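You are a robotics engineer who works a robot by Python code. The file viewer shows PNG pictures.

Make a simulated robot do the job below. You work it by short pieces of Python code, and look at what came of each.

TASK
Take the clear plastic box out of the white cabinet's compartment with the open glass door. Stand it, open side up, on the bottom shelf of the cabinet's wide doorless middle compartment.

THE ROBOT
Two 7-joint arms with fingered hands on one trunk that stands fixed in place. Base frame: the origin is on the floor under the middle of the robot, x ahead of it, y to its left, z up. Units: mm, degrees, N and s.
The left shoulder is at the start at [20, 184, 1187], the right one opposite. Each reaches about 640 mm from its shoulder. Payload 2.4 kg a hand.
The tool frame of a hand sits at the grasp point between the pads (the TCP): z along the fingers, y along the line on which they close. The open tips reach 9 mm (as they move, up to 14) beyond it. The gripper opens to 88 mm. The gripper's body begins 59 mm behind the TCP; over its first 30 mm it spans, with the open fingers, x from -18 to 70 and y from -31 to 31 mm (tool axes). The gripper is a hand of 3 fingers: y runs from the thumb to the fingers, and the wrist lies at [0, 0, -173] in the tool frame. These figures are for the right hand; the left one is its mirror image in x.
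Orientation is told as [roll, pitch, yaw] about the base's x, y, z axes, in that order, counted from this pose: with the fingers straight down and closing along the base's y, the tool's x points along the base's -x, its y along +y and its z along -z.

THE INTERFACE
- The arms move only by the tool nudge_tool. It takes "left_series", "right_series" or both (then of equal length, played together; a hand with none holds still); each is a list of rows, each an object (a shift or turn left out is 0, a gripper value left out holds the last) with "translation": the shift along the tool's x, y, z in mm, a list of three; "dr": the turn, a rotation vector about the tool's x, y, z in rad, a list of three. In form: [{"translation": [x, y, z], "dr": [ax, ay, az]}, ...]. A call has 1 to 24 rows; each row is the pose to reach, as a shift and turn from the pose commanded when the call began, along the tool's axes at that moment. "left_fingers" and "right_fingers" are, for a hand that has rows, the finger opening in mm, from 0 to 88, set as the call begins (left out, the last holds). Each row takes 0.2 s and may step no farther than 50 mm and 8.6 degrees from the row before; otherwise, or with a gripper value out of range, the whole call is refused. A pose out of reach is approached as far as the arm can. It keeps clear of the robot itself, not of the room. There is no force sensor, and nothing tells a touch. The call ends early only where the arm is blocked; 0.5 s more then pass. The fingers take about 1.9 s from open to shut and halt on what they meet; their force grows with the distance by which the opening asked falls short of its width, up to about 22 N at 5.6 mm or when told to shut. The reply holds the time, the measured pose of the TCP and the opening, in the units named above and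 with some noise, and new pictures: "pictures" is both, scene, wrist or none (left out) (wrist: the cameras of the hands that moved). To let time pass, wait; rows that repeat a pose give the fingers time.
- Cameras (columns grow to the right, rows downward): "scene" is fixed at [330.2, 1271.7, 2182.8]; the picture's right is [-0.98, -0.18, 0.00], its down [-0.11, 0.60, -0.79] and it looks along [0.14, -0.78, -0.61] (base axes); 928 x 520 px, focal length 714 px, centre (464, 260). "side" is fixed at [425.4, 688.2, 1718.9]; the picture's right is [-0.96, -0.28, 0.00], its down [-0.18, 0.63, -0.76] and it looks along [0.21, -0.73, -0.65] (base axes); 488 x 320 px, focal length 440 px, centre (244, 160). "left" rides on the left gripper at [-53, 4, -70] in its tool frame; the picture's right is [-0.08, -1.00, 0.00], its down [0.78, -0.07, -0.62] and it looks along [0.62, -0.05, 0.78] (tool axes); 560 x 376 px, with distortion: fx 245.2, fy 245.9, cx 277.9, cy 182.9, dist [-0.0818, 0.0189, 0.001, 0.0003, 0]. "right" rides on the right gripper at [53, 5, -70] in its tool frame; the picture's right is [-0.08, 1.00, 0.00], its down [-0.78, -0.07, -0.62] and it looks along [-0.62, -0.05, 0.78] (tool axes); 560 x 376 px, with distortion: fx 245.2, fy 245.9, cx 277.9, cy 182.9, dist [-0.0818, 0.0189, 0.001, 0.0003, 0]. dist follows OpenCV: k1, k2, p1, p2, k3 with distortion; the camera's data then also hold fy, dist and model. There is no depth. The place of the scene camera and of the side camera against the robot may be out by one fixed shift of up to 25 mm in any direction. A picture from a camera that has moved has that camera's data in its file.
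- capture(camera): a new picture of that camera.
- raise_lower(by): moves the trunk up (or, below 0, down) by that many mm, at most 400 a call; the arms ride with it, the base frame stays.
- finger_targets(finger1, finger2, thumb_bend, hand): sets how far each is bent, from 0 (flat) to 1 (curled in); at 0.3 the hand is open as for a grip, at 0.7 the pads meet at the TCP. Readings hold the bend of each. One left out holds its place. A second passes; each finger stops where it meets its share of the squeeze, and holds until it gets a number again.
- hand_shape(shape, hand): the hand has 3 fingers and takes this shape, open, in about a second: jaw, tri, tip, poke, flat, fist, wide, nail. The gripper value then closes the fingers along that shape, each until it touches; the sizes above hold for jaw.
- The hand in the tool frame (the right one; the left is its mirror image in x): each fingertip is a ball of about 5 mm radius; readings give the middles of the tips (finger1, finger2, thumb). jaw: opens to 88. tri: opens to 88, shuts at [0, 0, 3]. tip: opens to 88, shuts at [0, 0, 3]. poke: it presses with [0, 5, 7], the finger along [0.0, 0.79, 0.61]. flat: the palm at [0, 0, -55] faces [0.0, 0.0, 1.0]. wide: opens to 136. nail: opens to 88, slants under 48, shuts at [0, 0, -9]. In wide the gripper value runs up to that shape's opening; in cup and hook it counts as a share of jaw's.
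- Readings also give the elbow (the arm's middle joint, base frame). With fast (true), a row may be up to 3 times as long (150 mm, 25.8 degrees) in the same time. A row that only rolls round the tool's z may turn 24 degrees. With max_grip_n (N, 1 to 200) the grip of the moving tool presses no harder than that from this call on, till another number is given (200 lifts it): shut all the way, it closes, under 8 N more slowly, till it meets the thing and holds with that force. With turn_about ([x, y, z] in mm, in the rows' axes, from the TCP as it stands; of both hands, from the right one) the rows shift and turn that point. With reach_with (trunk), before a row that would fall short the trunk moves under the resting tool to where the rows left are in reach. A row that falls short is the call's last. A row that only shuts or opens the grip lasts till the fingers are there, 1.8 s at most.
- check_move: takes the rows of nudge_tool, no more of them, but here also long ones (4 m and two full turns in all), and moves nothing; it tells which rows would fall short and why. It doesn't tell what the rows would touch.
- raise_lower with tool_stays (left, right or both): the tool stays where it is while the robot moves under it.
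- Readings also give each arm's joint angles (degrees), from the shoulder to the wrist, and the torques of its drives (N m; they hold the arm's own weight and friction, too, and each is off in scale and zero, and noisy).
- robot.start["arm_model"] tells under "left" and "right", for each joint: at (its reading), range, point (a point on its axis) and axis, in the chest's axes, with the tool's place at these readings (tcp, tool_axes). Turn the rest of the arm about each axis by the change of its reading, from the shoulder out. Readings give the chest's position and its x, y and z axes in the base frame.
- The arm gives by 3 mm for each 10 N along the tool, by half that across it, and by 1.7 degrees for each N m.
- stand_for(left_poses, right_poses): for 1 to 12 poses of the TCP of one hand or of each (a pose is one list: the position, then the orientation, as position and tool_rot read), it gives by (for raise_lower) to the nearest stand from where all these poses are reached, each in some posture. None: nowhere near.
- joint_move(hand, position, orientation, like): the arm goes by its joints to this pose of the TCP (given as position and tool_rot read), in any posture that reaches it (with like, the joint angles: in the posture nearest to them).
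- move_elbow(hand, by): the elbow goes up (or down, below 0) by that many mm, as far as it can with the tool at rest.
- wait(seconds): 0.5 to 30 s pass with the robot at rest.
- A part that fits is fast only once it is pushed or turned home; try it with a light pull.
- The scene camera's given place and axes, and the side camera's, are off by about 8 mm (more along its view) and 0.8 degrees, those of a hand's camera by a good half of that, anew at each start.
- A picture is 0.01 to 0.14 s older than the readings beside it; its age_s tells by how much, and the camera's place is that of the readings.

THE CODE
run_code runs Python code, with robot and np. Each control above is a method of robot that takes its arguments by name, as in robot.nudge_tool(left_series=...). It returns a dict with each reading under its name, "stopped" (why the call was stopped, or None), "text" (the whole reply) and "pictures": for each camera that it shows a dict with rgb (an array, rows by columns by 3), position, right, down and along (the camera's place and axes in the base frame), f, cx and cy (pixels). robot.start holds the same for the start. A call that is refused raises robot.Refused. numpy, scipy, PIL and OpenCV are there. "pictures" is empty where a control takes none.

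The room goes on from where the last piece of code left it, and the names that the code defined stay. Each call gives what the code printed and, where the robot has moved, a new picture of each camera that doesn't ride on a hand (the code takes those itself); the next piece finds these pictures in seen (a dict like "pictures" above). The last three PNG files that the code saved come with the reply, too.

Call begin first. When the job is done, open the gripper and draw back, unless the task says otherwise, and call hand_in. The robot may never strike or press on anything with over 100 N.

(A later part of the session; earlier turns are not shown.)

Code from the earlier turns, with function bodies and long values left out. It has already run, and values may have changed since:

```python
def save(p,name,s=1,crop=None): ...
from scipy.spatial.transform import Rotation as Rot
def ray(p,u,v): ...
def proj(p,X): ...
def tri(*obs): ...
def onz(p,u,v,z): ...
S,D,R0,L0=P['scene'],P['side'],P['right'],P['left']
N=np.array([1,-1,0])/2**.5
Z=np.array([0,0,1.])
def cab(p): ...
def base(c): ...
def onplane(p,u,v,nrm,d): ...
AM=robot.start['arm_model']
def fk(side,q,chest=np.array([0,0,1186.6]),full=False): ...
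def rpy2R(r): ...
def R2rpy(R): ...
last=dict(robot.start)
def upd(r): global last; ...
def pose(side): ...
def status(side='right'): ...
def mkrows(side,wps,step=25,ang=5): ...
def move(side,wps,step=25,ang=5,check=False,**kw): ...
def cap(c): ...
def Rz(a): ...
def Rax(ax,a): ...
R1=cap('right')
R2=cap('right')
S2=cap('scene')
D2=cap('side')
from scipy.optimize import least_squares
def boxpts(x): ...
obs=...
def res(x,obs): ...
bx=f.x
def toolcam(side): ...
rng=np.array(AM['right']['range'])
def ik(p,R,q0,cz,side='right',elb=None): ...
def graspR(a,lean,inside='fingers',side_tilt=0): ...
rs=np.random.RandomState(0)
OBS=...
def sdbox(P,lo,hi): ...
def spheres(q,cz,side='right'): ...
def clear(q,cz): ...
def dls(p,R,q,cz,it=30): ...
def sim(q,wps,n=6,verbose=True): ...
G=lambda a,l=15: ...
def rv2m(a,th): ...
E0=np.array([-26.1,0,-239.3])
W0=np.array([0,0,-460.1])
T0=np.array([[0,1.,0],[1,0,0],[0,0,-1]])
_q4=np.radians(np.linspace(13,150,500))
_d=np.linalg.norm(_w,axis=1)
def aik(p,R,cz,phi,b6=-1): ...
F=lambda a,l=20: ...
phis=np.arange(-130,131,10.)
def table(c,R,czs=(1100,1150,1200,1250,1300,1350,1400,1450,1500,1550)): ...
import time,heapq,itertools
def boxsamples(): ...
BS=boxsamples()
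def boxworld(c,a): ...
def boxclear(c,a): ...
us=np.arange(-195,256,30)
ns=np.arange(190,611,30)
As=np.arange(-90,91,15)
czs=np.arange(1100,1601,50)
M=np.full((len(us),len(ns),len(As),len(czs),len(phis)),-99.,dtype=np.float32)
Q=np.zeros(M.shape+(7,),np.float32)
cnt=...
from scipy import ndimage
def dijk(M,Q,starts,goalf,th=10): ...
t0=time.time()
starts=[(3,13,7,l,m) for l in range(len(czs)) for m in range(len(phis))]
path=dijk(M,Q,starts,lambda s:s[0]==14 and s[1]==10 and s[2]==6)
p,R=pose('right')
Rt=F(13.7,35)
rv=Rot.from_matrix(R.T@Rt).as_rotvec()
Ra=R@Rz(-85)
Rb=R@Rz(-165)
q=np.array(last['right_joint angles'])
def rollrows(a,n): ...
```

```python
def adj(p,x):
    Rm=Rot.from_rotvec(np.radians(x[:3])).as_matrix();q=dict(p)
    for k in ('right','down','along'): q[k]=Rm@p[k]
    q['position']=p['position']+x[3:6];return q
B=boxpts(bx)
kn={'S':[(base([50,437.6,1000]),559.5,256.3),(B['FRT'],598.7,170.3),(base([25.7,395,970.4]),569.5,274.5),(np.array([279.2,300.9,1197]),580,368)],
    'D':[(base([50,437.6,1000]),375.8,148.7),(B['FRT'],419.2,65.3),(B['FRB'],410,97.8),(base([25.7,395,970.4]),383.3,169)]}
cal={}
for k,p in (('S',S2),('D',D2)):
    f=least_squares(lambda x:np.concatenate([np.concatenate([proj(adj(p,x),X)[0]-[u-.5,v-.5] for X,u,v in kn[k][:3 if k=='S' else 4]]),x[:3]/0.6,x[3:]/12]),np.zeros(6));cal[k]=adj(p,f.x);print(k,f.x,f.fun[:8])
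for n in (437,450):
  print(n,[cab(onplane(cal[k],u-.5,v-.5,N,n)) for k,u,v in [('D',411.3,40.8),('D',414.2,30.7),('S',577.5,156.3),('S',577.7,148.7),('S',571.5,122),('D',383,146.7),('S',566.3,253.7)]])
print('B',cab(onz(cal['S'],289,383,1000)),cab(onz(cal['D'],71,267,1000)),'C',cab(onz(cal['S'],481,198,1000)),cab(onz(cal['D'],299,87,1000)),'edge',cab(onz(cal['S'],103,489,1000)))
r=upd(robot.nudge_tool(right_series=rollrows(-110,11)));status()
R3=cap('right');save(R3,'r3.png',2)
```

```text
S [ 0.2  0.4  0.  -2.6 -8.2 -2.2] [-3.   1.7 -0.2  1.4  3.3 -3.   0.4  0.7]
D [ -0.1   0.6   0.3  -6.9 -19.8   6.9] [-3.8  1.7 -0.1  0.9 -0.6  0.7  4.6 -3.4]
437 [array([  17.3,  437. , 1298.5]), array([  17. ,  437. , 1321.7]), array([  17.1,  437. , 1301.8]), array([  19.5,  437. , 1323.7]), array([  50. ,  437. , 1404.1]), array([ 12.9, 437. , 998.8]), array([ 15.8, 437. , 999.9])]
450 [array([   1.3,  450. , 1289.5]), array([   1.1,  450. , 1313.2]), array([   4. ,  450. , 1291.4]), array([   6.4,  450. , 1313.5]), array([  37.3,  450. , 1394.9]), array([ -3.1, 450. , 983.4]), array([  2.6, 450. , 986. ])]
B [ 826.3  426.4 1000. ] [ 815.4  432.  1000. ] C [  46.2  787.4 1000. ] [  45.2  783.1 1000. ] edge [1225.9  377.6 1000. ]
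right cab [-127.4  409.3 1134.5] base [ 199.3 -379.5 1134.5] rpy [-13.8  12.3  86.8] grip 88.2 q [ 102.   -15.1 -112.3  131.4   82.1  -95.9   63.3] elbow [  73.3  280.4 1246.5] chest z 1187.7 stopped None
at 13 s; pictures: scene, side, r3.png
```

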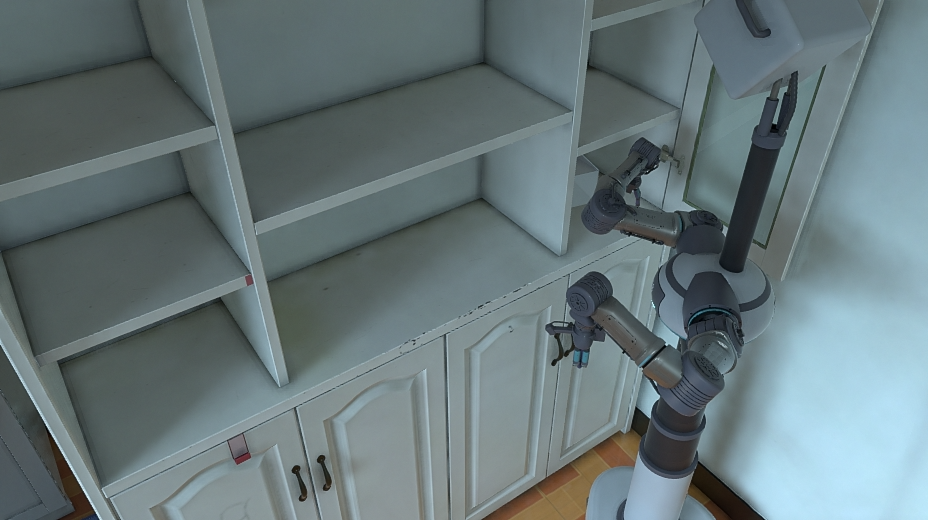

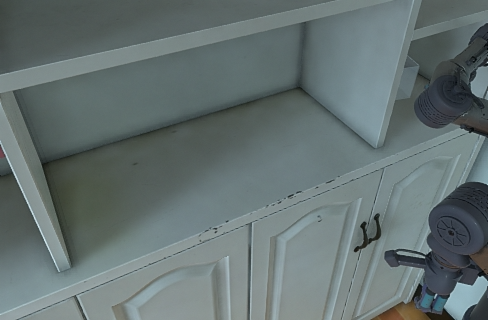

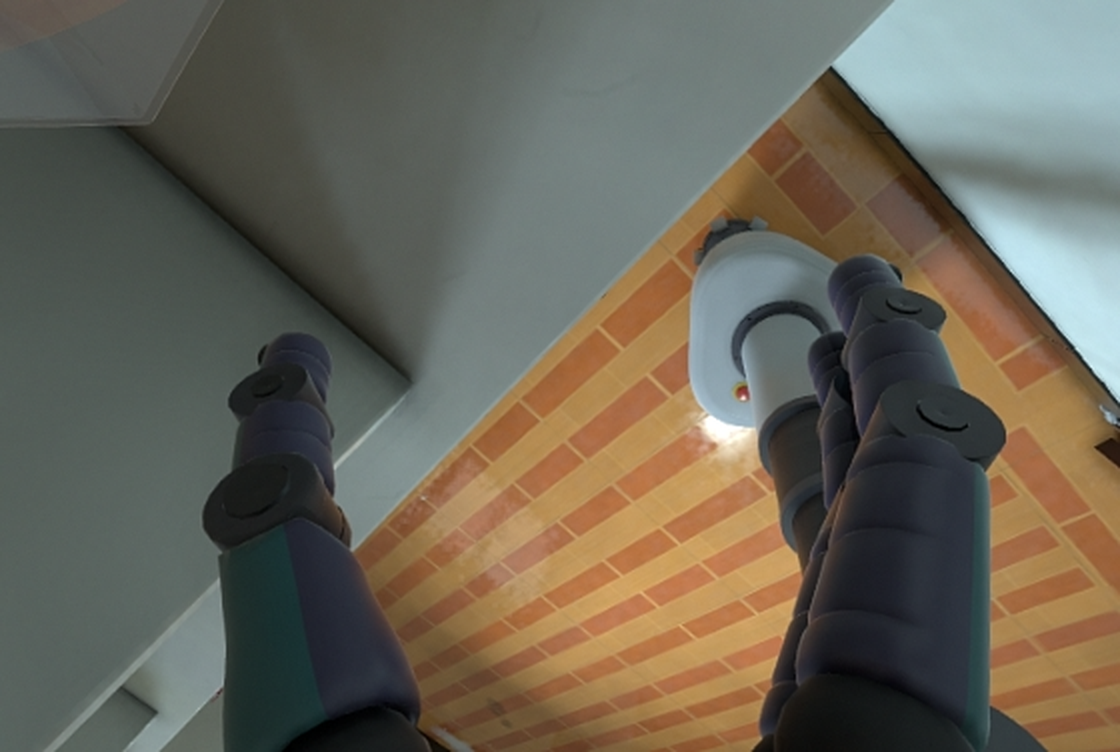

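```python
OBS['shelfR']=([-350,432,1296],[30,900,2300]);OBS['div']=([20,430,1000],[55,900,2300])
p,R=pose('right');q=np.array(last['right_joint angles'])
q=sim(q,[(p,R,1187),(p,R,1130),(p,R@Rz(-60),1130),(p,R@Rz(-125),1130),(base([-100,460,1115]),F(13.7,35),1130),(base([-100,520,1100]),F(13.7,42),1130),(base([-105,603,1098]),F(13.7,42),1130),(base([-105,603,1064]),F(13.7,20),1130)])
r=upd(robot.raise_lower(by=-57,tool_stays='right'));status()
r=upd(robot.nudge_tool(right_series=rollrows(-125,12)));status()
R4=cap('right');save(R4,'r4.png',2)
```

```text
[-127.4  409.3 1134.5] 1187 q [ 102.   -15.2 -112.4  131.2   82.1  -96.    63.6] elb [  74.2  278.9 1246.5] e 0.0 (21, 'wrist', 'shelfR')
[-127.4  409.3 1134.5] 1130 q [ 109.3  -13.9 -119.6  121.8   72.6 -100.9   67.7] elb [  64.2  274.8 1221.2] e 0.0 (21, 'wrist', 'shelfR')
[-127.4  409.3 1134.5] 1130 q [ 115.3  -16.8 -113.9  121.8   69.6  -94.3    9.9] elb [  64.   259.1 1240.8] e 0.0 (22, 'wrist', 'shelfR')
[-127.4  409.3 1134.5] 1130 q [ 123.   -19.5 -106.6  121.8   65.6  -86.7  -51.9] elb [  59.2  240.4 1263.8] e 0.0 (22, 'wrist', 'shelfR')
[-100.  460. 1115.] 1130 q [ 111.3  -28.2 -103.5  125.9   85.2  -71.7  -45.6] elb [  93.   225.5 1216.8] e 0.0 (21, 'wrist', 'shelfR')
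[-100.  520. 1100.] 1130 q [105.8 -21.8 -98.7 117.3  98.1 -63.8 -44.2] elb [  86.4  255.3 1197.2] e 0.0 (17, 'wrist', 'shelfR')
[-105.  603. 1098.] 1130 q [103.8  -5.8 -96.7  90.4  96.9 -60.9 -31.8] elb [  47.3  310.1 1190.5] e 0.0 (-3, 'fore', 'div')
[-105.  603. 1064.] 1130 q [104.9   8.3 -94.   66.5  83.1 -78.4 -17.7] elb [  -0.   345.6 1192.1] e 0.0 (-7, 'fore', 'div')
right cab [-129.1  409.4 1135.2] base [ 198.2 -380.8 1135.2] rpy [-13.9  12.3  86.7] grip 88.2 q [ 108.9  -13.6 -119.8  122.4   72.9 -100.9   67.2] elbow [  64.2  278.9 1221. ] chest z 1133.3 stopped None
right cab [-127.5  408.5 1133.1] base [ 198.7 -379.  1133.1] rpy [  17.9    3.8 -146.3] grip 88.2 q [ 123.2  -19.7 -106.3  122.1   65.4  -86.1  -51.7] elbow [  59.8  239.  1265.6] chest z 1130.2 stopped None
at 20 s; pictures: scene, side, r4.png
```

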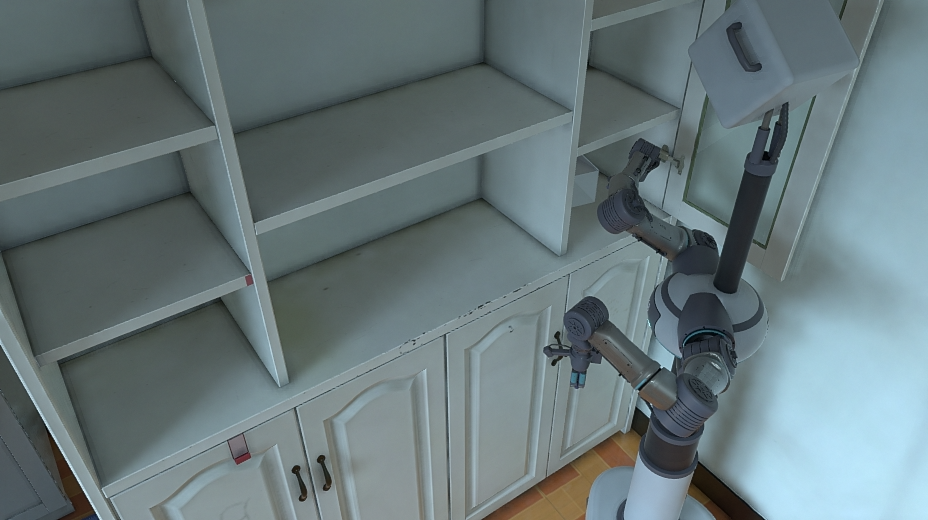

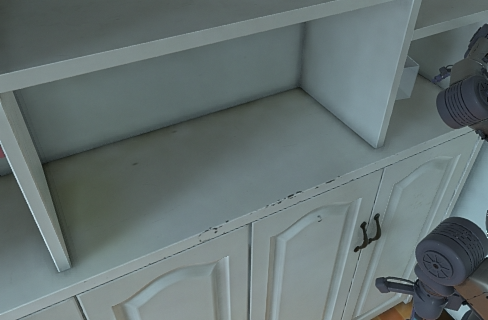

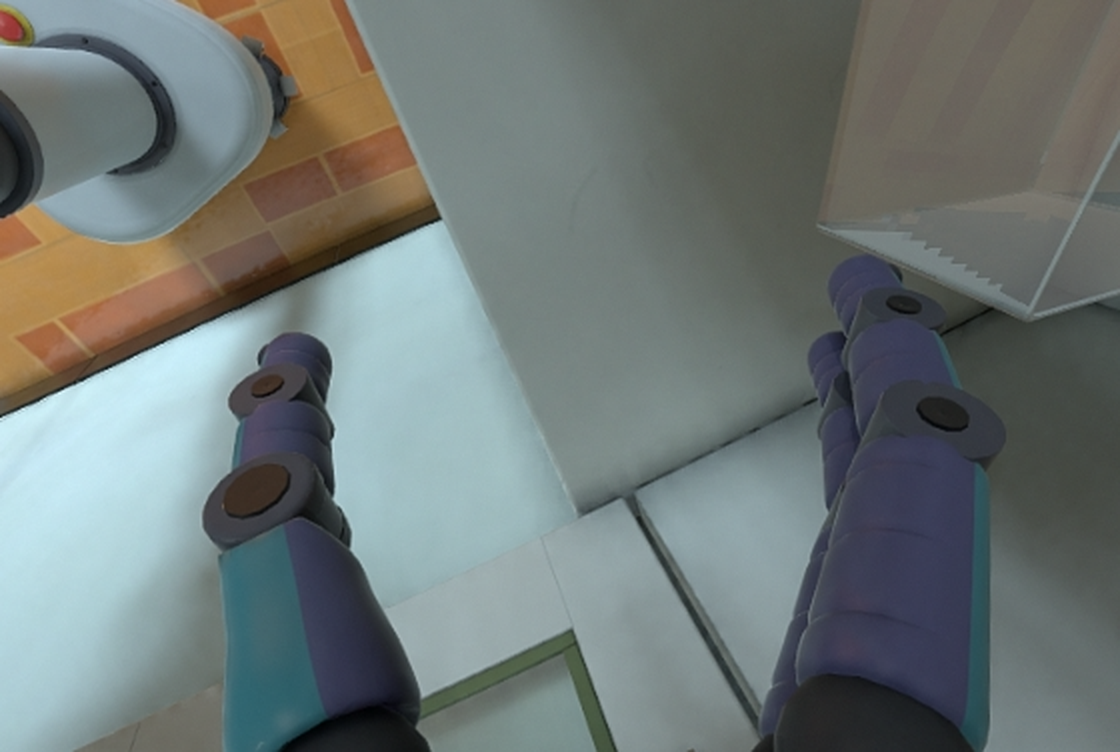

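```python
def hadj(p,x):
    C=np.stack([p['right'],p['down'],p['along']],1);C2=C@Rot.from_rotvec(np.radians(x[:3])).as_matrix();q=dict(p)
    q['right'],q['down'],q['along']=C2.T;q['position']=p['position']+C@x[3:6];return q
obs2=obs+[(R3,'FLB',76,62),(R4,'FRB',409,113),(R4,'FRT',515,160),(R4,'BRB',517.5,96)]
pobs={'divR':[(R0,348.5,226),(R2,445.5,115),(R3,205.5,191.5)],'sidef':[(R0,98.5,56),(R1,103,12),(R4,318,246)],'backR':[(R0,43.5,235.5),(R2,108,200)],'mark':[(R0,313,166),(R1,390,76.5),(R2,357,12.5),(R3,302,147.5)]}
def fit(obs2,pobs,x0):
    def rs_(x):
        d=boxpts(x);h=x[7:13];r=[proj(hadj(p,h),d[k])[0]-[u-.5,v-.5] for p,k,u,v in obs2]
        for i,(k,ol) in enumerate(pobs.items()):
            X=base([x[13+2*i],x[14+2*i],x[2]]);r+=[proj(hadj(p,h),X)[0]-[u-.5,v-.5] for p,u,v in ol]
        r+=[h[:3]/0.4,h[3:]/3];return np.concatenate(r)
    return least_squares(rs_,x0,loss='soft_l1')
f=fit(obs2,pobs,np.concatenate([bx,np.zeros(6),[25,437,-350,437,-350,790,-93,394]]));xf=f.x
print(xf[:7],xf[7:13]*1,xf[13:].reshape(-1,2));print(f.fun)
for k,v in boxpts(xf).items():print(k,cab(v))
```

```text
[-126.7  688.9 1000.7   13.6  225.7  172.3  108.9] [-0.1 -0.3  0.  -0.1  0.6  3.8] [[  21.7  441. ]
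 [-348.1  437.2]
 [-350.7  795.9]
 [ -94.7  397.5]]
[ 0.  -0.7 -0.6  0.1 -0.1 -0.8  0.5  1.1 -0.9  0.2  0.1  0.3  0.5  1.8
  0.6 -0.4  0.  -0.1 -0.3 -0.4  0.5 -1.3 -0.4 -0.   0.1 -0.  -0.2 -0.7
  0.6  0.7 -0.4 -0.4  0.6  0.9 -0.  -0.7 -0.9 -0.7 -1.3 -0.9 -0.   0.1
 -0.3  1.1  0.8 -0.2 -1.2  2.2 -1.6  0.1 -0.3 -0.4  0.5  0.1  0.9  0.9
  1.   0.4 -0.4  0.2  2.4 -0.5 -0.4 -0.7  0.1 -0.   0.2  1.3]
FLB [   3.2  631.8 1000.7]
FLT [   3.2  631.8 1109.6]
FRB [-216.2  578.7 1000.7]
FRT [-216.2  578.7 1109.6]
BLB [ -37.3  799.2 1000.7]
BLT [ -37.3  799.2 1109.6]
BRB [-256.7  746.1 1000.7]
BRT [-256.7  746.1 1109.6]
at 20 s; pictures: none, as the robot has not moved
```

```python
m_=AM['right'];PP=np.array(m_['point']);AA=np.array(m_['axis']);AA/=np.linalg.norm(AA,axis=1)[:,None];QA=np.array(m_['at'])
KK=np.array([[[0,-a[2],a[1]],[a[2],0,-a[0]],[-a[1],a[0],0]] for a in AA]);KK2=KK@KK
TC=np.array(m_['tcp']);TA=np.array(m_['tool_axes']).T
def bfk(q,cz):
    n=len(q);R=np.tile(np.eye(3),(n,1,1));t=np.zeros((n,3));t[:,2]=cz;pts=[];axs=[];th=np.radians(q-QA)
    for i in range(7):
        P_=R@PP[i]+t;pts.append(P_);axs.append(R@AA[i])
        R=R@(np.eye(3)+np.sin(th[:,i])[:,None,None]*KK[i]+(1-np.cos(th[:,i]))[:,None,None]*KK2[i]);t=P_-R@PP[i]
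    return R@TC+t,R@TA,np.stack(pts,1),np.stack(axs,1)
def bstep(q,p,R,cz,it=2):
    for _ in range(it):
        t,T,pts,ax=bfk(q,cz);E=R@np.transpose(T,(0,2,1))
        e=np.concatenate([p-t,100*np.stack([E[:,2,1]-E[:,1,2],E[:,0,2]-E[:,2,0],E[:,1,0]-E[:,0,1]],1)],1)
        Jt=np.concatenate([np.cross(ax,t[:,None]-pts),ax*200],2)
        dq=(Jt@np.linalg.solve(np.transpose(Jt,(0,2,1))@Jt+25*np.eye(6),e[:,:,None]))[:,:,0]
        q=q+np.degrees(dq)*np.minimum(1,0.3/np.maximum(1e-9,np.abs(dq).max(1)))[:,None]
    return q,np.linalg.norm(e,axis=1)
def bF(a,l=20): return rv2m([0,0,-1],np.radians(a))@F(0,l)
BS2=np.array([[s,t,z] for z in (-63,47) for s,t in [(-114,0),(-57,0),(0,0),(57,0),(114,0),(-114,172),(114,172),(-114,86),(114,86)]])
def margins(q,cz,c,a,withbox=True):
    t,T,pts,ax=bfk(q,cz)
    sp=[pts[:,1]+(pts[:,3]-pts[:,1])*s for s in (.5,.75)]+[pts[:,3]+ax[:,3]*s for s in (-22,22)]+[pts[:,4]+(pts[:,5]-pts[:,4])*s for s in np.linspace(.15,.85,6)]+[pts[:,5]+ax[:,5]*s for s in (-20,20)]+[t+T@np.array(l) for l in ([55.,0,-75],[0,0,-100.])]
    rr=np.array([42,42,46,46]+[38]*6+[36,36,20,33]);spb=np.stack(sp,1);spc=cab(spb)
    out={'arm':np.min([(sdbox(spc,lo,hi)-rr).min(1) for lo,hi in OBS.values()],0),'jm':np.minimum(q-rng[:,0],rng[:,1]-q).min(1)}
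    ch=np.zeros((len(q),1,3));ch[:,0,2]=cz-35
    out['self']=(np.minimum(np.linalg.norm(spb[:,2:]-ch,axis=2)-125,np.linalg.norm(spb[:,2:,:2]-np.array([-20,0]),axis=2)-50)-rr[2:]).min(1)
    if withbox:
        ca,sa=np.cos(np.radians(a)),np.sin(np.radians(a));z0=np.zeros_like(ca)
        Rb=np.stack([np.stack([ca,sa,z0],1),np.stack([-sa,ca,z0],1),np.stack([z0,z0,z0+1],1)],1)
        Bw=c[:,None]+BS2@Rb
        loc=lambda X:(X-c[:,None])@np.transpose(Rb,(0,2,1))
        lo,hi=[-114,0,-63],[114,172,47]
        d1=np.min([sdbox(Bw,*OBS[k]).min(1) for k in ('div','side','door','shelfR','shelfM')],0)
        ed=np.tile(np.array([[20,438,0],[55,438,0.]]),(len(q),1,1));ed[:,:,2]=c[:,None,2]
        out['box']=np.minimum(d1,sdbox(loc(ed),lo,hi).min(1))
        body=np.concatenate([ch,cab(pts[:,0:2]),spc[:,:8]],1);br=np.array([125,62,62]+list(rr[:8]))
        out['boxself']=(sdbox(loc(body),lo,hi)-br).min(1)
    return out
GC=np.array([-106.8,606.5,1063.]);GA=13.6
def rollout(X,q0,verbose=False,nsub=5):
    # X: (n,K,5) u,n,z,a,cz ; trunk moves happen at waypoints with the tool at rest
    q=q0.copy();cost=np.zeros(len(X));K=X.shape[1]
    for k in range(1,K):
        log=[]
        steps=[(X[:,k-1,:4],X[:,k-1,4]+(X[:,k,4]-X[:,k-1,4])*s) for s in (.5,1)] if np.abs(X[:,k,4]-X[:,k-1,4]).max()>0 else []
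        steps+=[(X[:,k-1,:4]+(X[:,k,:4]-X[:,k-1,:4])*s,X[:,k,4]) for s in np.arange(1,nsub+1)/nsub]
        for y,cz in steps:
            q,e=bstep(q,base(y[:,:3]),bF(y[:,3]),cz);m=margins(q,cz,y[:,:3],y[:,3]);log.append(m)
            h=lambda v,w:(np.maximum(0,w-v)/w)**2
            cost+=2*h(m['arm'],30)+2*h(m['jm'],14)+h(m['self'],30)+2*h(m['box'],45)+2*h(m['boxself'],50)+np.maximum(0,e-5)/10
        if verbose: print(X[0,k].round(),q[0].round(),cab(bfk(q,X[:,k,4])[2][0,3]).round(),{kk:round(float(min(l[kk][0] for l in log))) for kk in log[0]})
    dX=np.diff(X,axis=1)
    return cost+((dX[:,:,:3]**2).sum(2)/200**2+dX[:,:,3]**2/60**2).sum(1)*0.3
def mkX(V):
    n=len(V);X=np.zeros((n,9,5))
    X[:,0,:4]=[*GC[:2],1078,GA];X[:,1:8,:4]=V[:,4:].reshape(n,7,4);X[:,8,:4]=[225,490,1080,0]
    X[:,1:8,2]=np.maximum(X[:,1:8,2],1078)
    X[:,:3,4]=V[:,1:2];X[:,3:6,4]=V[:,2:3];X[:,6:,4]=V[:,3:4]
    q0=np.array([aik(base(X[0,0,:3]),F(GA),v[1],np.array([v[0]]))['q'][0] for v in V])
    return X,q0
mu=np.array([-35,1100,1230,1200, -110,540,1078,20, -105,450,1078,60, -50,380,1085,80, 20,285,1090,88, 130,250,1090,65, 240,280,1090,15, 250,400,1085,0],float)
sg=np.array([15,30,40,40]+[20,20,6,12]*7,float)
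t0=time.time()
for it in range(30):
    V=mu+sg*rs.randn(300,len(mu));V[0]=mu;V[:,1]=np.clip(V[:,1],1020,1250)
    c=rollout(*mkX(V));el=V[np.argsort(c)[:30]];mu=el.mean(0);sg=0.7*sg+0.3*el.std(0)*1.1
print(time.time()-t0,c.min(),mu[:4]);X,q0=mkX(mu[None]);print(q0);rollout(X,q0,True)
```

```text
53.94538950920105 28.0229732934728 [  46.2 1064.3 1226.  1167.7]
[[149.4  39.2  -5.3  47.6 -39.9 -75.   31.1]]
[-105.  571. 1078.   69. 1064.] [141.  29. -15.  43. -32. -89.  83.] [ -98.  335. 1210.] {'arm': 13, 'jm': 21, 'self': 215, 'box': 23, 'boxself': 94}
[ -99.  413. 1078.   94. 1064.] [174.  10. -24. 101. -25. -79. 121.] [-119.  216. 1294.] {'arm': 3, 'jm': -4, 'self': 142, 'box': 45, 'boxself': 87}
[ -69.  354. 1078.   93. 1226.] [156.   7. -17. 131. -28. -37. 144.] [ -58.  255. 1432.] {'arm': 3, 'jm': 4, 'self': 164, 'box': 70, 'boxself': 76}
[  -1.  295. 1078.  106. 1226.] [155.  -2.  -0. 131. -11. -42. 161.] [ -21.  226. 1431.] {'arm': 36, 'jm': 11, 'self': 129, 'box': 59, 'boxself': 39}
[ 154.  218. 1104.   27. 1226.] [156. -16.  39. 112. -29. -51. 134.] [  21.  165. 1423.] {'arm': 75, 'jm': 7, 'self': 65, 'box': 9, 'boxself': 36}
[ 248.  275. 1091.  -19. 1168.] [142.  -6.  42.  90. -47. -57.  89.] [  25.  228. 1344.] {'arm': 136, 'jm': 8, 'self': 64, 'box': 35, 'boxself': 50}
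[ 251.  383. 1084.  -18. 1168.] [131.   3.  36.  73. -51. -60.  72.] [  24.  280. 1309.] {'arm': 86, 'jm': 19, 'self': 137, 'box': 88, 'boxself': 127}
[ 225.  490. 1080.    0. 1168.] [115.   5.  31.  38. -48. -73.  64.] [  40.  308. 1250.] {'arm': 49, 'jm': 27, 'self': 152, 'box': 56, 'boxself': 116}
at 20 s; pictures: none, as the robot has not moved
```

```python
def backm(c,a):
    ca,sa=np.cos(np.radians(a)),np.sin(np.radians(a));return 796-(c[:,1]+172*ca+114*np.abs(sa))
def roll2(X,q0,verbose=False,nsub=7):
    q=q0.copy();K=X.shape[1];res=[]
    h=lambda v,w:(np.maximum(0,w-v)/w)**1.5
    for k in range(1,K):
        log=[]
        steps=[(X[:,k-1,:4],X[:,k-1,4]+(X[:,k,4]-X[:,k-1,4])*s) for s in (.33,.67,1)] if np.abs(X[:,k,4]-X[:,k-1,4]).max()>0 or k in CZK else []
        steps+=[(X[:,k-1,:4]+(X[:,k,:4]-X[:,k-1,:4])*s,X[:,k,4]) for s in np.arange(1,nsub+1)/nsub]
        for y,cz in steps:
            q,e=bstep(q,base(y[:,:3]),bF(y[:,3]),cz);m=margins(q,cz,y[:,:3],y[:,3]);m['back']=backm(y[:,:3],y[:,3]);log.append(m)
            res+=[2*h(m['arm'],28),2*h(m['jm'],13),h(m['self'],30),2*h(m['box'],42),2*h(m['boxself'],50),np.maximum(0,e-8)/10,h(m['back'],30)]
        if verbose: print(X[0,k].round(),q[0].round(),cab(bfk(q,X[:,k,4])[2][0,3]).round(),{kk:round(float(min(l[kk][0] for l in log))) for kk in log[0]})
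    dX=np.diff(X,axis=1)
    return np.concatenate([np.stack(res,1),dX[:,:,:3].reshape(len(X),-1)/400,dX[:,:,3]/100],1)
CZK=(4,8)
def mkX(V):
    n=len(V);X=np.zeros((n,11,5))
    X[:,0,:4]=[*GC[:2],1078,GA];X[:,1,:4]=[-128,565,1078,GA];X[:,2:10,:4]=V[:,4:].reshape(n,8,4);X[:,10,:4]=[225,490,1080,0]
    X[:,:4,4]=V[:,1:2];X[:,4:8,4]=V[:,2:3];X[:,8:,4]=V[:,3:4]
    q0=np.array([aik(base(X[0,0,:3]),F(GA),v[1],np.array([v[0]]))['q'][0] for v in V])
    return X,q0
def opt(v0,mk,lb,ub,sc,nfev=25):
    fun=lambda v:roll2(*mk(v[None]))[0]
    def jac(v):
        V=np.tile(v,(2*len(v),1))+np.concatenate([np.diag(sc),-np.diag(sc)])*0.05;r=roll2(*mk(V));return ((r[:len(v)]-r[len(v):])/(0.1*sc[:,None])).T
    return least_squares(fun,v0,jac,bounds=(lb,ub),x_scale=sc,max_nfev=nfev)
sc=np.array([15,30,40,40]+[20,20,10,12]*8,float)
lb=np.array([-120,1030,1030,1030]+[-300,150,1077,-90]*8,float);ub=np.array([120,1300,1500,1400]+[300,600,1200,120]*8,float)
sols=[]
for ph0,cz0 in [(-45,1100),(-15,1075),(-70,1130)]:
    v0=np.array([ph0,cz0,1230,1200, -105,510,1078,45, -105,440,1078,72, -50,375,1080,82, -10,310,1085,88, 70,260,1085,85, 160,225,1085,50, 245,280,1085,5, 250,400,1085,0],float)
    t0=time.time();s=opt(v0,mkX,lb,ub,sc,20);print(time.time()-t0,s.cost,s.x[:4]);X,q0=mkX(s.x[None]);print(q0);roll2(X,q0,True);sols.append(s)
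```

```text
18.284996271133423 56.045217552717695 [  42.4 1039.5 1256.2 1170.8]
[[146.   36.6  -6.7  37.4 -34.3 -81.   26.1]]
[-128.  565. 1078.   14. 1039.] [167.  36. -16.  66. -40. -73.  34.] [-172.  294. 1220.] {'arm': 16, 'jm': 3, 'self': 226, 'box': 19, 'boxself': 121, 'back': 1}
[-103.  543. 1077.   64. 1039.] [153.  23. -22.  58. -28. -85.  80.] [-103.  302. 1221.] {'arm': 13, 'jm': 4, 'self': 207, 'box': 33, 'boxself': 100, 'back': 32}
[-102.  422. 1077.   84. 1039.] [173.   6. -28.  97. -22. -80. 106.] [-107.  206. 1272.] {'arm': 10, 'jm': -3, 'self': 129, 'box': 38, 'boxself': 96, 'back': 99}
[ -54.  358. 1106.   71. 1256.] [155.  -0. -16. 134. -28. -28. 126.] [ -32.  236. 1462.] {'arm': 0, 'jm': 1, 'self': 143, 'box': 37, 'boxself': 89, 'back': 243}
[ -55.  309. 1080.  116. 1256.] [149.  -0. -16. 136.  -5. -31. 151.] [ -17.  251. 1448.] {'arm': 28, 'jm': 8, 'self': 144, 'box': 49, 'boxself': 66, 'back': 295}
[ 224.  319. 1096.  109. 1256.] [115. -20.   1.  49.   4. -85. 170.] [  94.  237. 1328.] {'arm': 37, 'jm': 2, 'self': 91, 'box': 12, 'boxself': 43, 'back': 424}
[ 231.  355. 1123.   75. 1256.] [114. -20.   2.  40.  -7. -88. 139.] [  94.  240. 1326.] {'arm': 94, 'jm': 3, 'self': 91, 'box': -5, 'boxself': 81, 'back': 286}
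[ 265.  379. 1105.   38. 1171.] [111. -20.   2.  16. -14. -98. 101.] [  98.  240. 1226.] {'arm': 94, 'jm': 3, 'self': 89, 'box': 9, 'boxself': 26, 'back': 211}
[ 257.  442. 1105.   12. 1171.] [109. -13.   3.  13. -17. -88.  69.] [  83.  269. 1221.] {'arm': 90, 'jm': 4, 'self': 92, 'box': 18, 'boxself': 77, 'back': 162}
[ 225.  490. 1080.    0. 1171.] [118.  -4.   4.  39. -19. -67.  56.] [  54.  290. 1259.] {'arm': 69, 'jm': 12, 'self': 113, 'box': 55, 'boxself': 101, 'back': 134}
9.274545192718506 34.619353409444265 [  44.1 1038.2 1232.8 1123.2]
[[145.8  37.   -5.   36.7 -35.9 -81.8  26.3]]
[-128.  565. 1078.   14. 1038.] [168.  37. -14.  65. -42. -74.  35.] [-175.  295. 1217.] {'arm': 15, 'jm': 2, 'self': 226, 'box': 19, 'boxself': 120, 'back': 1}
[-111.  563. 1077.   85. 1038.] [ 129.   30.  -18.   15.  -24. -108.   87.] [ -83.  357. 1146.] {'arm': 13, 'jm': 6, 'self': 214, 'box': 23, 'boxself': 46, 'back': 25}
[-101.  414. 1077.   96. 1038.] [174.   8. -26.  95. -23. -85. 119.] [-114.  212. 1269.] {'arm': 10, 'jm': -4, 'self': 137, 'box': 50, 'boxself': 77, 'back': 130}
[ -54.  354. 1079.   69. 1233.] [155.   2. -13. 136. -36. -28. 134.] [ -41.  242. 1440.] {'arm': 0, 'jm': 0, 'self': 148, 'box': 33, 'boxself': 89, 'back': 274}
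[ -47.  309. 1081.   83. 1233.] [158.  -2.  -7. 141. -25. -31. 145.] [ -34.  221. 1446.] {'arm': 30, 'jm': 3, 'self': 125, 'box': 36, 'boxself': 58, 'back': 285}
[  96.  272. 1097.   94. 1233.] [150. -13.  14. 111.  -5. -55. 161.] [  23.  200. 1421.] {'arm': 56, 'jm': 6, 'self': 104, 'box': 23, 'boxself': 34, 'back': 363}
[ 188.  252. 1150.   61. 1233.] [148. -19.  27.  86. -13. -73. 144.] [  44.  179. 1409.] {'arm': 113, 'jm': 4, 'self': 87, 'box': 8, 'boxself': 34, 'back': 361}
[ 260.  330. 1117.   15. 1123.] [135. -14.  31.  49. -32. -87.  94.] [  60.  219. 1269.] {'arm': 144, 'jm': 6, 'self': 76, 'box': 25, 'boxself': 42, 'back': 271}
[ 268.  403. 1089.   11. 1123.] [117. -13.  26.  22. -37. -91.  77.] [  82.  252. 1206.] {'arm': 114, 'jm': 9, 'self': 108, 'box': 53, 'boxself': 94, 'back': 202}
[ 225.  490. 1080.    0. 1123.] [115.   0.  26.  23. -40. -83.  55.] [  52.  297. 1203.] {'arm': 60, 'jm': 13, 'self': 115, 'box': 56, 'boxself': 97, 'back': 134}
15.356497287750244 292.0010332084297 [ -85.4 1088.  1210.9 1164.5]
[[ 105.3   14.5 -110.7   54.4   91.8  -92.6  -12.5]]
[-128.  565. 1078.   14. 1088.] [ 104.    7. -112.   76.   90.  -95.  -27.] [   5.  342. 1153.] {'arm': 16, 'jm': 20, 'self': 183, 'box': 19, 'boxself': 106, 'back': 1}
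[-116.  423. 1089.   25. 1088.] [ 100.  -16. -124.  119.   75. -101.  -38.] [  78.  274. 1144.] {'arm': 8, 'jm': 7, 'self': 124, 'box': 33, 'boxself': 96, 'back': 55}
[-107.  372. 1097.   87. 1088.] [  90.  -16. -137.  115.   57. -112.   19.] [  84.  276. 1107.] {'arm': 23, 'jm': 3, 'self': 113, 'box': 20, 'boxself': 52, 'back': 174}
[ -48.  371. 1104.   91. 1211.] [  67.  -32. -131.  123.   75. -111.   45.] [ 105.  212. 1144.] {'arm': 8, 'jm': -9, 'self': 62, 'box': 53, 'boxself': 50, 'back': 301}
[-123.  354. 1116.  101. 1211.] [  71.  -19. -127.  132.   71. -108.   32.] [  85.  262. 1151.] {'arm': 8, 'jm': -7, 'self': 66, 'box': 25, 'boxself': 43, 'back': 320}
[ 219.  368. 1103.  100. 1211.] [  89.  -27. -124.   31.  108. -121.  141.] [ 104.  240. 1221.] {'arm': -9, 'jm': -16, 'self': 39, 'box': -30, 'boxself': -18, 'back': 347}
[ 245.  366. 1107.   62. 1211.] [  97.  -20. -125.    2.  110. -109.  122.] [  90.  260. 1255.] {'arm': 97, 'jm': -4, 'self': 102, 'box': -13, 'boxself': 18, 'back': 249}
[ 270.  381. 1115.   30. 1165.] [ 103.  -23. -128.    8.  111. -107.   87.] [  92.  245. 1230.] {'arm': 108, 'jm': -1, 'self': 103, 'box': 11, 'boxself': 28, 'back': 209}
[ 259.  442. 1111.   14. 1165.] [ 101.  -16. -128.    8.  112.  -98.   65.] [  77.  272. 1228.] {'arm': 87, 'jm': 1, 'self': 106, 'box': 32, 'boxself': 63, 'back': 160}
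[ 225.  490. 1080.    0. 1165.] [  89.  -19. -130.   38.  113.  -94.   31.] [  90.  267. 1175.] {'arm': 89, 'jm': 3, 'self': 108, 'box': 52, 'boxself': 93, 'back': 134}
at 20 s; pictures: none, as the robot has not moved
```

```python
def baik(p,R,cz,phi):
    n=len(p);Sh=np.stack([np.full(n,19.8),np.full(n,-184.2),cz],1);W=p-173.1*R[:,:,2];w=W-Sh;d=np.linalg.norm(w,axis=1)
    q4=np.interp(-d,-_d,_q4);R4=rv2m([0,1,0],q4);w0=E0+R4@(W0-E0)
    nz=lambda v:v/np.linalg.norm(v,axis=1)[:,None]
    a0=nz(w0);b0=nz(E0-a0*(a0@E0)[:,None]);a=nz(w);ref=Z+0.3*np.array([1.,0,0]);up=nz(ref-a*(a@ref)[:,None]);rt=np.cross(a,up)
    ph=np.radians(phi)[:,None];b=np.cos(ph)*up+np.sin(ph)*rt
    Rs=np.stack([a,b,np.cross(a,b)],2)@np.stack([a0,b0,np.cross(a0,b0)],1)
    e=-Rot.from_matrix(Rs).as_euler('YXZ',degrees=True);e[:,0]=(e[:,0]+120)%360-120
    wv=-Rot.from_matrix(np.transpose(Rs@R4,(0,2,1))@(R@T0.T)).as_euler('ZYZ',degrees=True);wv[:,2]=(wv[:,2]+140)%360-140
    return np.concatenate([e,np.degrees(q4)[:,None],wv],1),d
def densify(Y,ns_):
    s=(np.arange(ns_)/ns_)[:,None,None];return np.concatenate([(Y[:,None,:-1]*(1-s[None])+Y[:,None,1:]*s[None]).transpose(0,2,1,3).reshape(len(Y),-1,Y.shape[2]),Y[:,-1:]],1)
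LEAN=20
def evalY(Y):
    n,K,_=Y.shape;y=Y.reshape(-1,6);q,d=baik(base(y[:,:3]),bF(y[:,3],LEAN),y[:,4],y[:,5]);m=margins(q,y[:,4],y[:,:3],y[:,3]);m['back']=backm(y[:,:3],y[:,3]);m['d']=d
    return q.reshape(n,K,7),{k:v.reshape(n,K) for k,v in m.items()}
def resY(Y):
    Yd=densify(Y,3);q,m=evalY(Yd);h=lambda v,w:(np.maximum(0,w-v)/w)**1.5;n=len(Y)
    jm=np.minimum(q-rng[:,0],rng[:,1]-q).reshape(n,-1)
    dY=np.diff(Y,axis=1)/np.array([100,100,60,60,100,60]);dq=np.diff(q,axis=1)/40
    return np.concatenate([2*h(m['arm'],26),3*h(jm,12),h(m['self'],30),2*h(m['box'],45),2*h(m['boxself'],55),h(m['back'],30),h(455-m['d'],20),dY.reshape(n,-1)*0.8,dq.reshape(n,-1)],1)
def optY(Y0,fixed,lb,ub,nfev=30):
    free=~fixed;scl=np.tile(np.array([20,20,10,10,30,10.]),(len(Y0),1))[free]
    def mk(V): Y=np.tile(Y0,(len(V),1,1));Y[:,free]=V;return Y
    def jac(v):
        r=resY(mk(np.concatenate([v[None],v+np.diag(scl)*0.01])));return ((r[1:]-r[0])/(0.01*scl[:,None])).T
    s=least_squares(lambda v:resY(mk(v[None]))[0],Y0[free],jac,bounds=(np.broadcast_to(lb,Y0.shape)[free],np.broadcast_to(ub,Y0.shape)[free]),x_scale=scl,max_nfev=nfev)
    return mk(s.x[None])[0],s.cost
def showY(Y):
    q,m=evalY(Y[None]);el=cab(bfk(q[0],Y[:,4])[2][:,3])
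    for i in range(len(Y)): print(i,Y[i].round(),q[0,i].round(),el[i].round(),' '.join('%s %.0f'%(k,v[0,i]) for k,v in m.items()))
Y0=np.array([[-106.8,606.5,1078,GA,1100,-40],[-120,570,1078,18,1100,-45],[-105,540,1078,35,1100,-50],[-105,500,1078,55,1100,-45],[-105,460,1078,72,1100,-30],[-100,425,1078,76,1150,-20],[-75,395,1080,80,1200,-10],[-45,360,1080,88,1250,-10],[-10,315,1080,90,1270,-10],[35,280,1080,90,1270,-10],[85,255,1080,80,1250,-5],[135,230,1080,60,1230,5],[185,235,1080,35,1200,15],[235,265,1080,10,1200,35],[250,340,1080,0,1200,45],[245,420,1080,0,1200,45],[225,490,1080,0,1200,45]],float)
fx=np.zeros(Y0.shape,bool);fx[0,:4]=True;fx[-1,:4]=True
t0=time.time();Y1,c=optY(Y0,fx,[-300,150,1077,-90,1030,-120],[300,620,1200,120,1500,120],40);print(time.time()-t0,c);showY(Y1)
```

```text
10.208707332611084 6.921325463817003
0 [-107.  606. 1078.   14. 1092.  -49.] [121.  12. -81.  55.  59. -75.  -9.] [ -31.  338. 1207.] arm 18 jm 35 self 198 box 16 boxself 127 back -4 d 432
1 [-131.  545. 1077.   27. 1076.  -50.] [125.  -0. -87.  81.  58. -73.  -9.] [   5.  301. 1213.] arm 19 jm 23 self 174 box 37 boxself 129 back 46 d 385
2 [-111.  523. 1078.   37. 1070.  -53.] [126.  -7. -86.  85.  53. -74.   4.] [  25.  280. 1210.] arm 18 jm 16 self 159 box 40 boxself 128 back 67 d 375
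3 [ -99.  495. 1077.   52. 1071.  -42.] [135. -12. -73.  90.  36. -69.  29.] [  24.  250. 1236.] arm 16 jm 11 self 146 box 43 boxself 129 back 105 d 362
4 [-107.  439. 1077.   74. 1101.  -23.] [150. -13. -54. 106.  14. -59.  66.] [  -2.  214. 1300.] arm 15 jm 10 self 131 box 35 boxself 124 back 201 d 318
5 [-109.  401. 1078.   82. 1134.  -15.] [158. -11. -45. 119.   5. -51.  84.] [ -19.  200. 1347.] arm 26 jm 12 self 117 box 42 boxself 82 back 258 d 278
6 [ -79.  381. 1079.   83. 1167.  -14.] [158. -11. -33. 125.   1. -45.  98.] [ -18.  199. 1380.] arm 29 jm 12 self 112 box 75 boxself 70 back 282 d 260
7 [ -47.  350. 1079.   88. 1201.  -13.] [157. -10. -21. 129.  -1. -41. 117.] [ -10.  203. 1409.] arm 27 jm 13 self 112 box 63 boxself 58 back 326 d 245
8 [ -17.  310. 1079.   95. 1231.  -12.] [154. -11.  -8. 133.  -1. -37. 137.] [   2.  206. 1431.] arm 45 jm 11 self 112 box 48 boxself 51 back 388 d 233
9 [  21.  275. 1079.   95. 1241.  -11.] [153. -11.   5. 131.  -4. -38. 153.] [  10.  201. 1437.] arm 77 jm 12 self 105 box 42 boxself 52 back 423 d 239
10 [  81.  270. 1081.   84. 1235.   -7.] [149. -12.  16. 118. -12. -48. 158.] [  22.  204. 1423.] arm 102 jm 11 self 108 box 39 boxself 51 back 394 d 283
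11 [ 152.  234. 1087.   69. 1213.   -1.] [146. -13.  33. 101. -21. -63. 162.] [  36.  200. 1391.] arm 163 jm 10 self 104 box 27 boxself 40 back 393 d 332
12 [ 208.  252. 1084.   33. 1220.   12.] [134. -11.  41.  90. -44. -66. 142.] [  55.  226. 1368.] arm 138 jm 12 self 116 box 68 boxself 102 back 338 d 363
13 [ 248.  286. 1082.   16. 1231.   16.] [126. -11.  40.  78. -52. -65. 123.] [  69.  240. 1351.] arm 125 jm 12 self 114 box 38 boxself 119 back 314 d 390
14 [ 249.  357. 1081.   10. 1238.   21.] [120.  -5.  35.  71. -55. -63. 107.] [  60.  273. 1340.] arm 93 jm 18 self 130 box 52 boxself 121 back 250 d 406
15 [ 240.  426. 1081.    5. 1242.   26.] [115.   2.  32.  60. -56. -62.  91.] [  49.  300. 1322.] arm 68 jm 25 self 145 box 56 boxself 122 back 188 d 425
16 [ 225.  490. 1080.    0. 1243.   31.] [108.   7.  32.  45. -55. -63.  71.] [  40.  319. 1296.] arm 45 jm 30 self 154 box 56 boxself 125 back 134 d 446
at 20 s; pictures: none, as the robot has not moved
```

```python
def cz_now(): return last['chest position'][2]
def plan1(c,R,cz,phi,show=True):
    q,d=baik(base(c)[None],R[None],np.array([float(cz)]),np.array([float(phi)]));m=margins(q,np.array([float(cz)]),None,None,False)
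    if show: print(np.array(c),phi,q[0].round(),cab(bfk(q,np.array([cz]))[2][0,3]).round(),{k:round(float(v[0])) for k,v in m.items()},clear(q[0],cz))
    return q[0]
def phi_now():
    p,R=pose('right');ph=np.arange(-130,131,1.);n=len(ph);q,d=baik(np.tile(p,(n,1)),np.tile(R,(n,1,1)),np.full(n,cz_now()),ph)
    return ph[np.abs(q[:,:3]-np.array(last['right_joint angles'])[:3]).sum(1).argmin()]
print(phi_now())
for c,l,ph in [([-120,440,1115],28,-60),([-115,480,1105],38,-62),([-108,540,1102],42,-58),([-106.8,606.5,1102],42,-48),([-106.8,606.5,1080],32,-48),([-106.8,606.5,1063],20,-48)]: plan1(c,F(GA,l),1090,ph)
r=upd(robot.raise_lower(by=1090-cz_now(),tool_stays='right'));status();print(phi_now())
```

```text
-55.0
[-120  440 1115] -60 [ 123.  -24. -105.  118.   69.  -78.  -44.] [  69.  226. 1220.] {'arm': 24, 'jm': -1, 'self': 116} [(22, 'wrist', 'shelfR'), (59, 'hand', 'div')]
[-115  480 1105] -62 [120. -24. -99. 119.  81. -66. -45.] [  74.  230. 1210.] {'arm': 26, 'jm': -1, 'self': 116} [(24, 'wrist', 'shelfR'), (51, 'hand', 'div')]
[-108  540 1102] -58 [122. -17. -90. 106.  83. -55. -38.] [  57.  254. 1215.] {'arm': 21, 'jm': 6, 'self': 134} [(19, 'wrist', 'shelfR'), (36, 'fore', 'div')]
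[-106.8  606.5 1102. ] -48 [125.  -3. -80.  83.  70. -48. -24.] [  16.  293. 1225.] {'arm': 15, 'jm': 20, 'self': 166} [(16, 'fore', 'div'), (22, 'wrist', 'shelfR')]
[-106.8  606.5 1080. ] -48 [123.   3. -80.  74.  64. -58. -17.] [   1.  313. 1216.] {'arm': 13, 'jm': 26, 'self': 178} [(13, 'fore', 'div'), (28, 'wrist', 'shelfR')]
[-106.8  606.5 1063. ] -48 [121.  12. -79.  58.  59. -73. -10.] [ -27.  338. 1202.] {'arm': 25, 'jm': 35, 'self': 196} [(20, 'fore', 'div'), (31, 'wrist', 'shelfR')]
right cab [-127.8  408.2 1133.6] base [ 198.3 -379.  1133.6] rpy [  18.     4.  -146.6] grip 88.2 q [ 126.6  -18.6 -110.4  114.    60.5  -91.8  -47.6] elbow [  49.9  236.5 1237.2] chest z 1091.1 stopped None
-53.0
at 23 s; pictures: scene, side
```

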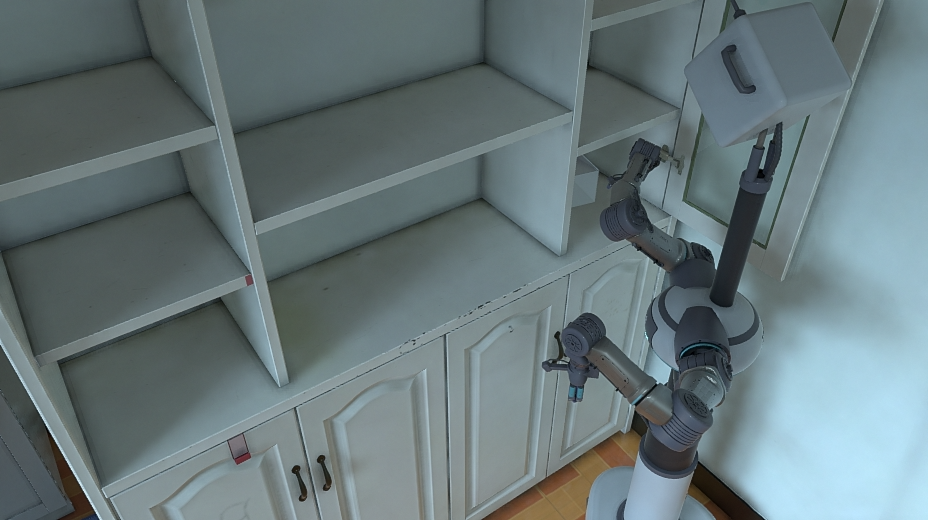

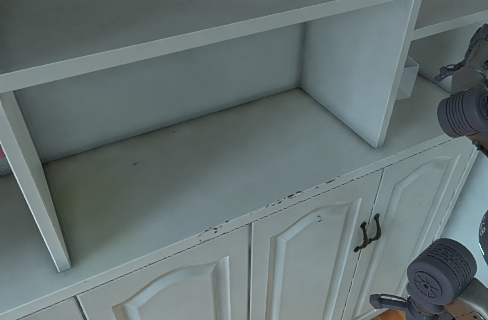

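```python
status('left');p,R=pose('left');ql=np.array(last['left_joint angles']);t_=last['t']
q2=ql+np.array([-6,-4,5,0,3,-3,4.])
t,T=fk('left',q2,np.array([0,0,cz_now()]))
r=upd(robot.joint_move(hand='left',position=t.tolist(),orientation=R2rpy(T).tolist(),like=q2.tolist()))
print(t,R2rpy(T),q2,r['t']-t_);print(r['text'])
```

```text
left cab [ 411.1  -15.6 1104. ] base [ 279.7  301.7 1104. ] rpy [-0.3  0.   0. ] grip 0.1 q [146.2  65.1  63.2  98.7 116.2 111.3 -56.9] elbow [ 347.8 -209.7 1185.1] chest z 1091.1 stopped None
[ 289.   269.  1100.5] [-2.3  0.8 -1.2] [140.2  61.1  68.2  98.7 119.2 108.3 -52.9] 2.8000000000000007
t: 25.6
left_position: [288.7, 268.4, 1098.7]
left_tool_rot: [-2.2, 0.9, -1.2]
left_grip_width: 0.1
left_shape: jaw
left_bend: [0.76, 0.76, 0.91]
left_fingertips: [[-8.6, -3.5, 0.6], [8.2, -3.7, 1.3], [0.1, 5.2, -2.0]]
left_joint angles: [141.7, 60.6, 66.5, 98.5, 119.9, 108.0, -53.2]
left_joint torques: [4.88, -2.94, 1.36, -1.06, -0.06, -0.08, -0.03]
left_elbow: [113.8, 381.8, 1191.1]
right_position: [198.3, -378.9, 1133.3]
right_tool_rot: [18.0, 4.0, -146.6]
right_grip_width: 88.2
right_shape: jaw
right_bend: [0.3, 0.3, 0.3]
right_fingertips: [[7.6, 49.8, 4.3], [-7.9, 49.0, 4.0], [-0.3, -50.8, 2.7]]
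right_joint angles: [126.8, -18.5, -110.6, 113.5, 60.3, -92.1, -47.4]
right_joint torques: [4.06, -0.28, -2.04, -1.14, 0.13, 0.1, -0.03]
right_elbow: [203.5, -130.9, 1237.0]
trunk travel left (down, up): [-303.0, 527.0]
chest position: [0.2, 0.1, 1088.9]
chest axes: [[1.0, 0.0, -0.0001], [0.0, 1.0, -0.0001], [0.0001, 0.0001, 1.0]]
at 26 s; pictures: scene, side
```

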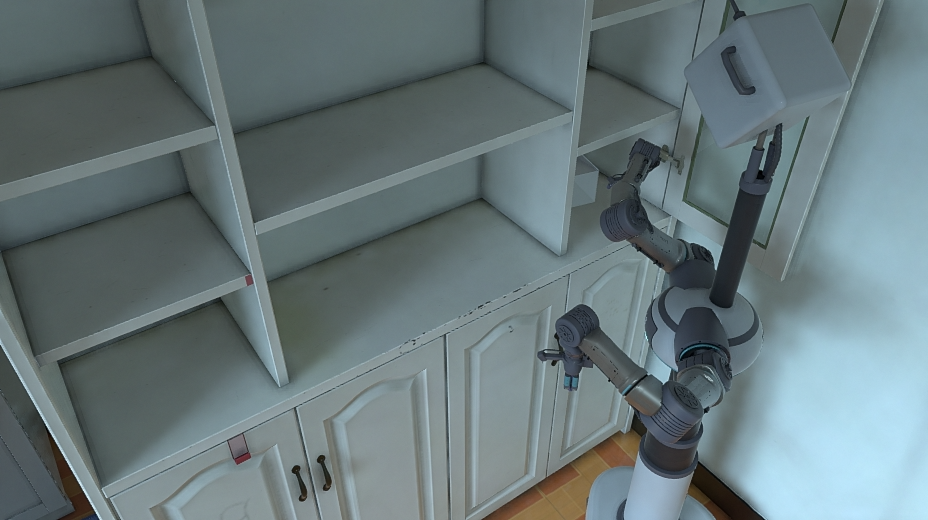

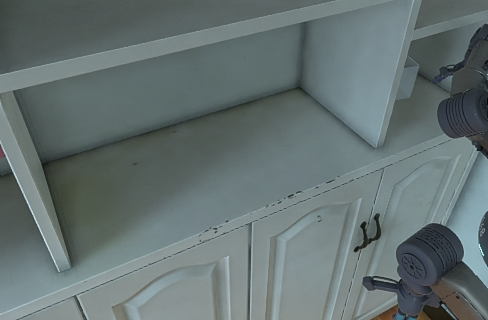

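```python
r=upd(robot.nudge_tool(left_series=[{'translation':[0,15,0]},{'translation':[0,30,0]},{'translation':[0,45,0]}],left_fingers=70))
p,R=pose('right');cz=cz_now()
appr=[([-120,440,1115],28),([-115,480,1105],38),([-108,540,1102],42),([-106.8,606.5,1102],42),([-106.8,606.5,1080],32),([-106.8,606.5,1063],20)]
for ph in (-45,-35,-25):
    q=plan1(cab(p),R,cz,ph)
    sim(q,[(base(c),F(GA,l),cz) for c,l in appr])
```

```text
[-128.3  407.6 1133.7] -45 [ 133.  -20. -104.  114.   56.  -86.  -44.] [  43.  219. 1253.] {'arm': 27, 'jm': 3, 'self': 127} [(25, 'wrist', 'shelfR'), (81, 'hand', 'div')]
[-120.  440. 1115.] 1088.5 q [ 126.2  -24.4 -101.7  118.2   66.7  -74.8  -42.5] elb [  65.2  218.8 1228. ] e 0.0 (22, 'wrist', 'shelfR')
[-115.  480. 1105.] 1088.5 q [121.8 -24.3 -98.2 119.   79.8 -64.7 -44.5] elb [  72.5  227.4 1212.7] e 0.0 (21, 'wrist', 'shelfR')
[-108.  540. 1102.] 1088.5 q [117.6 -16.9 -95.  106.1  85.8 -60.  -38.8] elb [  62.6  260.3 1200.3] e 0.0 (16, 'wrist', 'shelfR')
[-106.8  606.5 1102. ] 1088.5 q [114.3  -3.9 -94.   83.1  84.1 -59.7 -26.8] elb [  31.1  305.6 1189.4] e 0.0 (5, 'fore', 'div')
[-106.8  606.5 1080. ] 1088.5 q [113.7   2.  -92.8  74.   78.6 -68.  -20.9] elb [  13.2  322.3 1185.8] e 0.0 (2, 'fore', 'div')
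[-106.8  606.5 1063. ] 1088.5 q [113.4  11.3 -91.5  57.9  73.  -79.8 -12.7] elb [ -19.   344.2 1180.6] e 0.0 (5, 'fore', 'div')
[-128.3  407.6 1133.7] -35 [142. -22. -95. 114.  50. -79. -39.] [  29.  199. 1273.] {'arm': 28, 'jm': 1, 'self': 105} [(26, 'wrist', 'shelfR'), (81, 'hand', 'div')]
[-120.  440. 1115.] 1088.5 q [135.5 -25.5 -92.1 118.2  60.5 -66.6 -38.3] elb [  51.9  200.4 1251.5] e 0.0 (23, 'wrist', 'shelfR')
[-115.  480. 1105.] 1088.5 q [131.9 -24.7 -87.9 119.   73.4 -55.2 -41.9] elb [  58.3  210.7 1240.4] e 0.0 (22, 'wrist', 'shelfR')
[-108.  540. 1102.] 1088.5 q [126.7 -16.9 -85.1 106.1  78.5 -50.7 -37.3] elb [  50.2  247.8 1228.3] e 0.0 (16, 'wrist', 'shelfR')
[-106.8  606.5 1102. ] 1088.5 q [121.   -3.8 -85.4  83.1  75.6 -52.5 -25.3] elb [  23.   297.7 1211. ] e 0.0 (11, 'fore', 'div')
[-106.8  606.5 1080. ] 1088.5 q [119.5   2.1 -84.9  74.   70.  -62.  -19.1] elb [   6.5  316.1 1203.9] e 0.0 (9, 'fore', 'div')
[-106.8  606.5 1063. ] 1088.5 q [117.9  11.5 -84.1  57.9  64.6 -75.4 -11. ] elb [ -23.8  340.1 1193.6] e 0.0 (10, 'fore', 'div')
[-128.3  407.6 1133.7] -25 [151. -22. -86. 114.  44. -73. -33.] [  11.  180. 1290.] {'arm': 30, 'jm': 1, 'self': 86} [(28, 'wrist', 'shelfR'), (81, 'hand', 'div')]
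[-120.  440. 1115.] 1088.5 q [144.8 -25.  -82.3 118.2  53.2 -59.  -32.7] elb [  33.4  183.9 1272.9] e 0.0 (24, 'wrist', 'shelfR')
[-115.  480. 1105.] 1088.5 q [142.1 -23.5 -77.4 119.   65.3 -45.8 -37.3] elb [  37.4  196.  1266.5] e 0.0 (23, 'wrist', 'shelfR')
[-108.  540. 1102.] 1088.5 q [135.9 -15.3 -75.1 106.1  69.4 -41.5 -33.6] elb [  31.4  237.  1254.5] e 0.0 (17, 'wrist', 'shelfR')
[-106.8  606.5 1102. ] 1088.5 q [127.7  -2.8 -76.9  83.1  65.9 -45.7 -22.2] elb [  11.   290.9 1230.9] e 0.0 (18, 'fore', 'div')
[-106.8  606.5 1080. ] 1088.5 q [125.1   3.  -77.2  74.   60.9 -56.5 -16.1] elb [  -3.2  310.8 1220.5] e 0.0 (16, 'fore', 'div')
[-106.8  606.5 1063. ] 1088.5 q [122.2  12.2 -76.8  57.9  55.9 -71.4  -8.6] elb [ -30.7  336.5 1205.5] e 0.0 (17, 'fore', 'div')
at 29 s; pictures: scene, side
```

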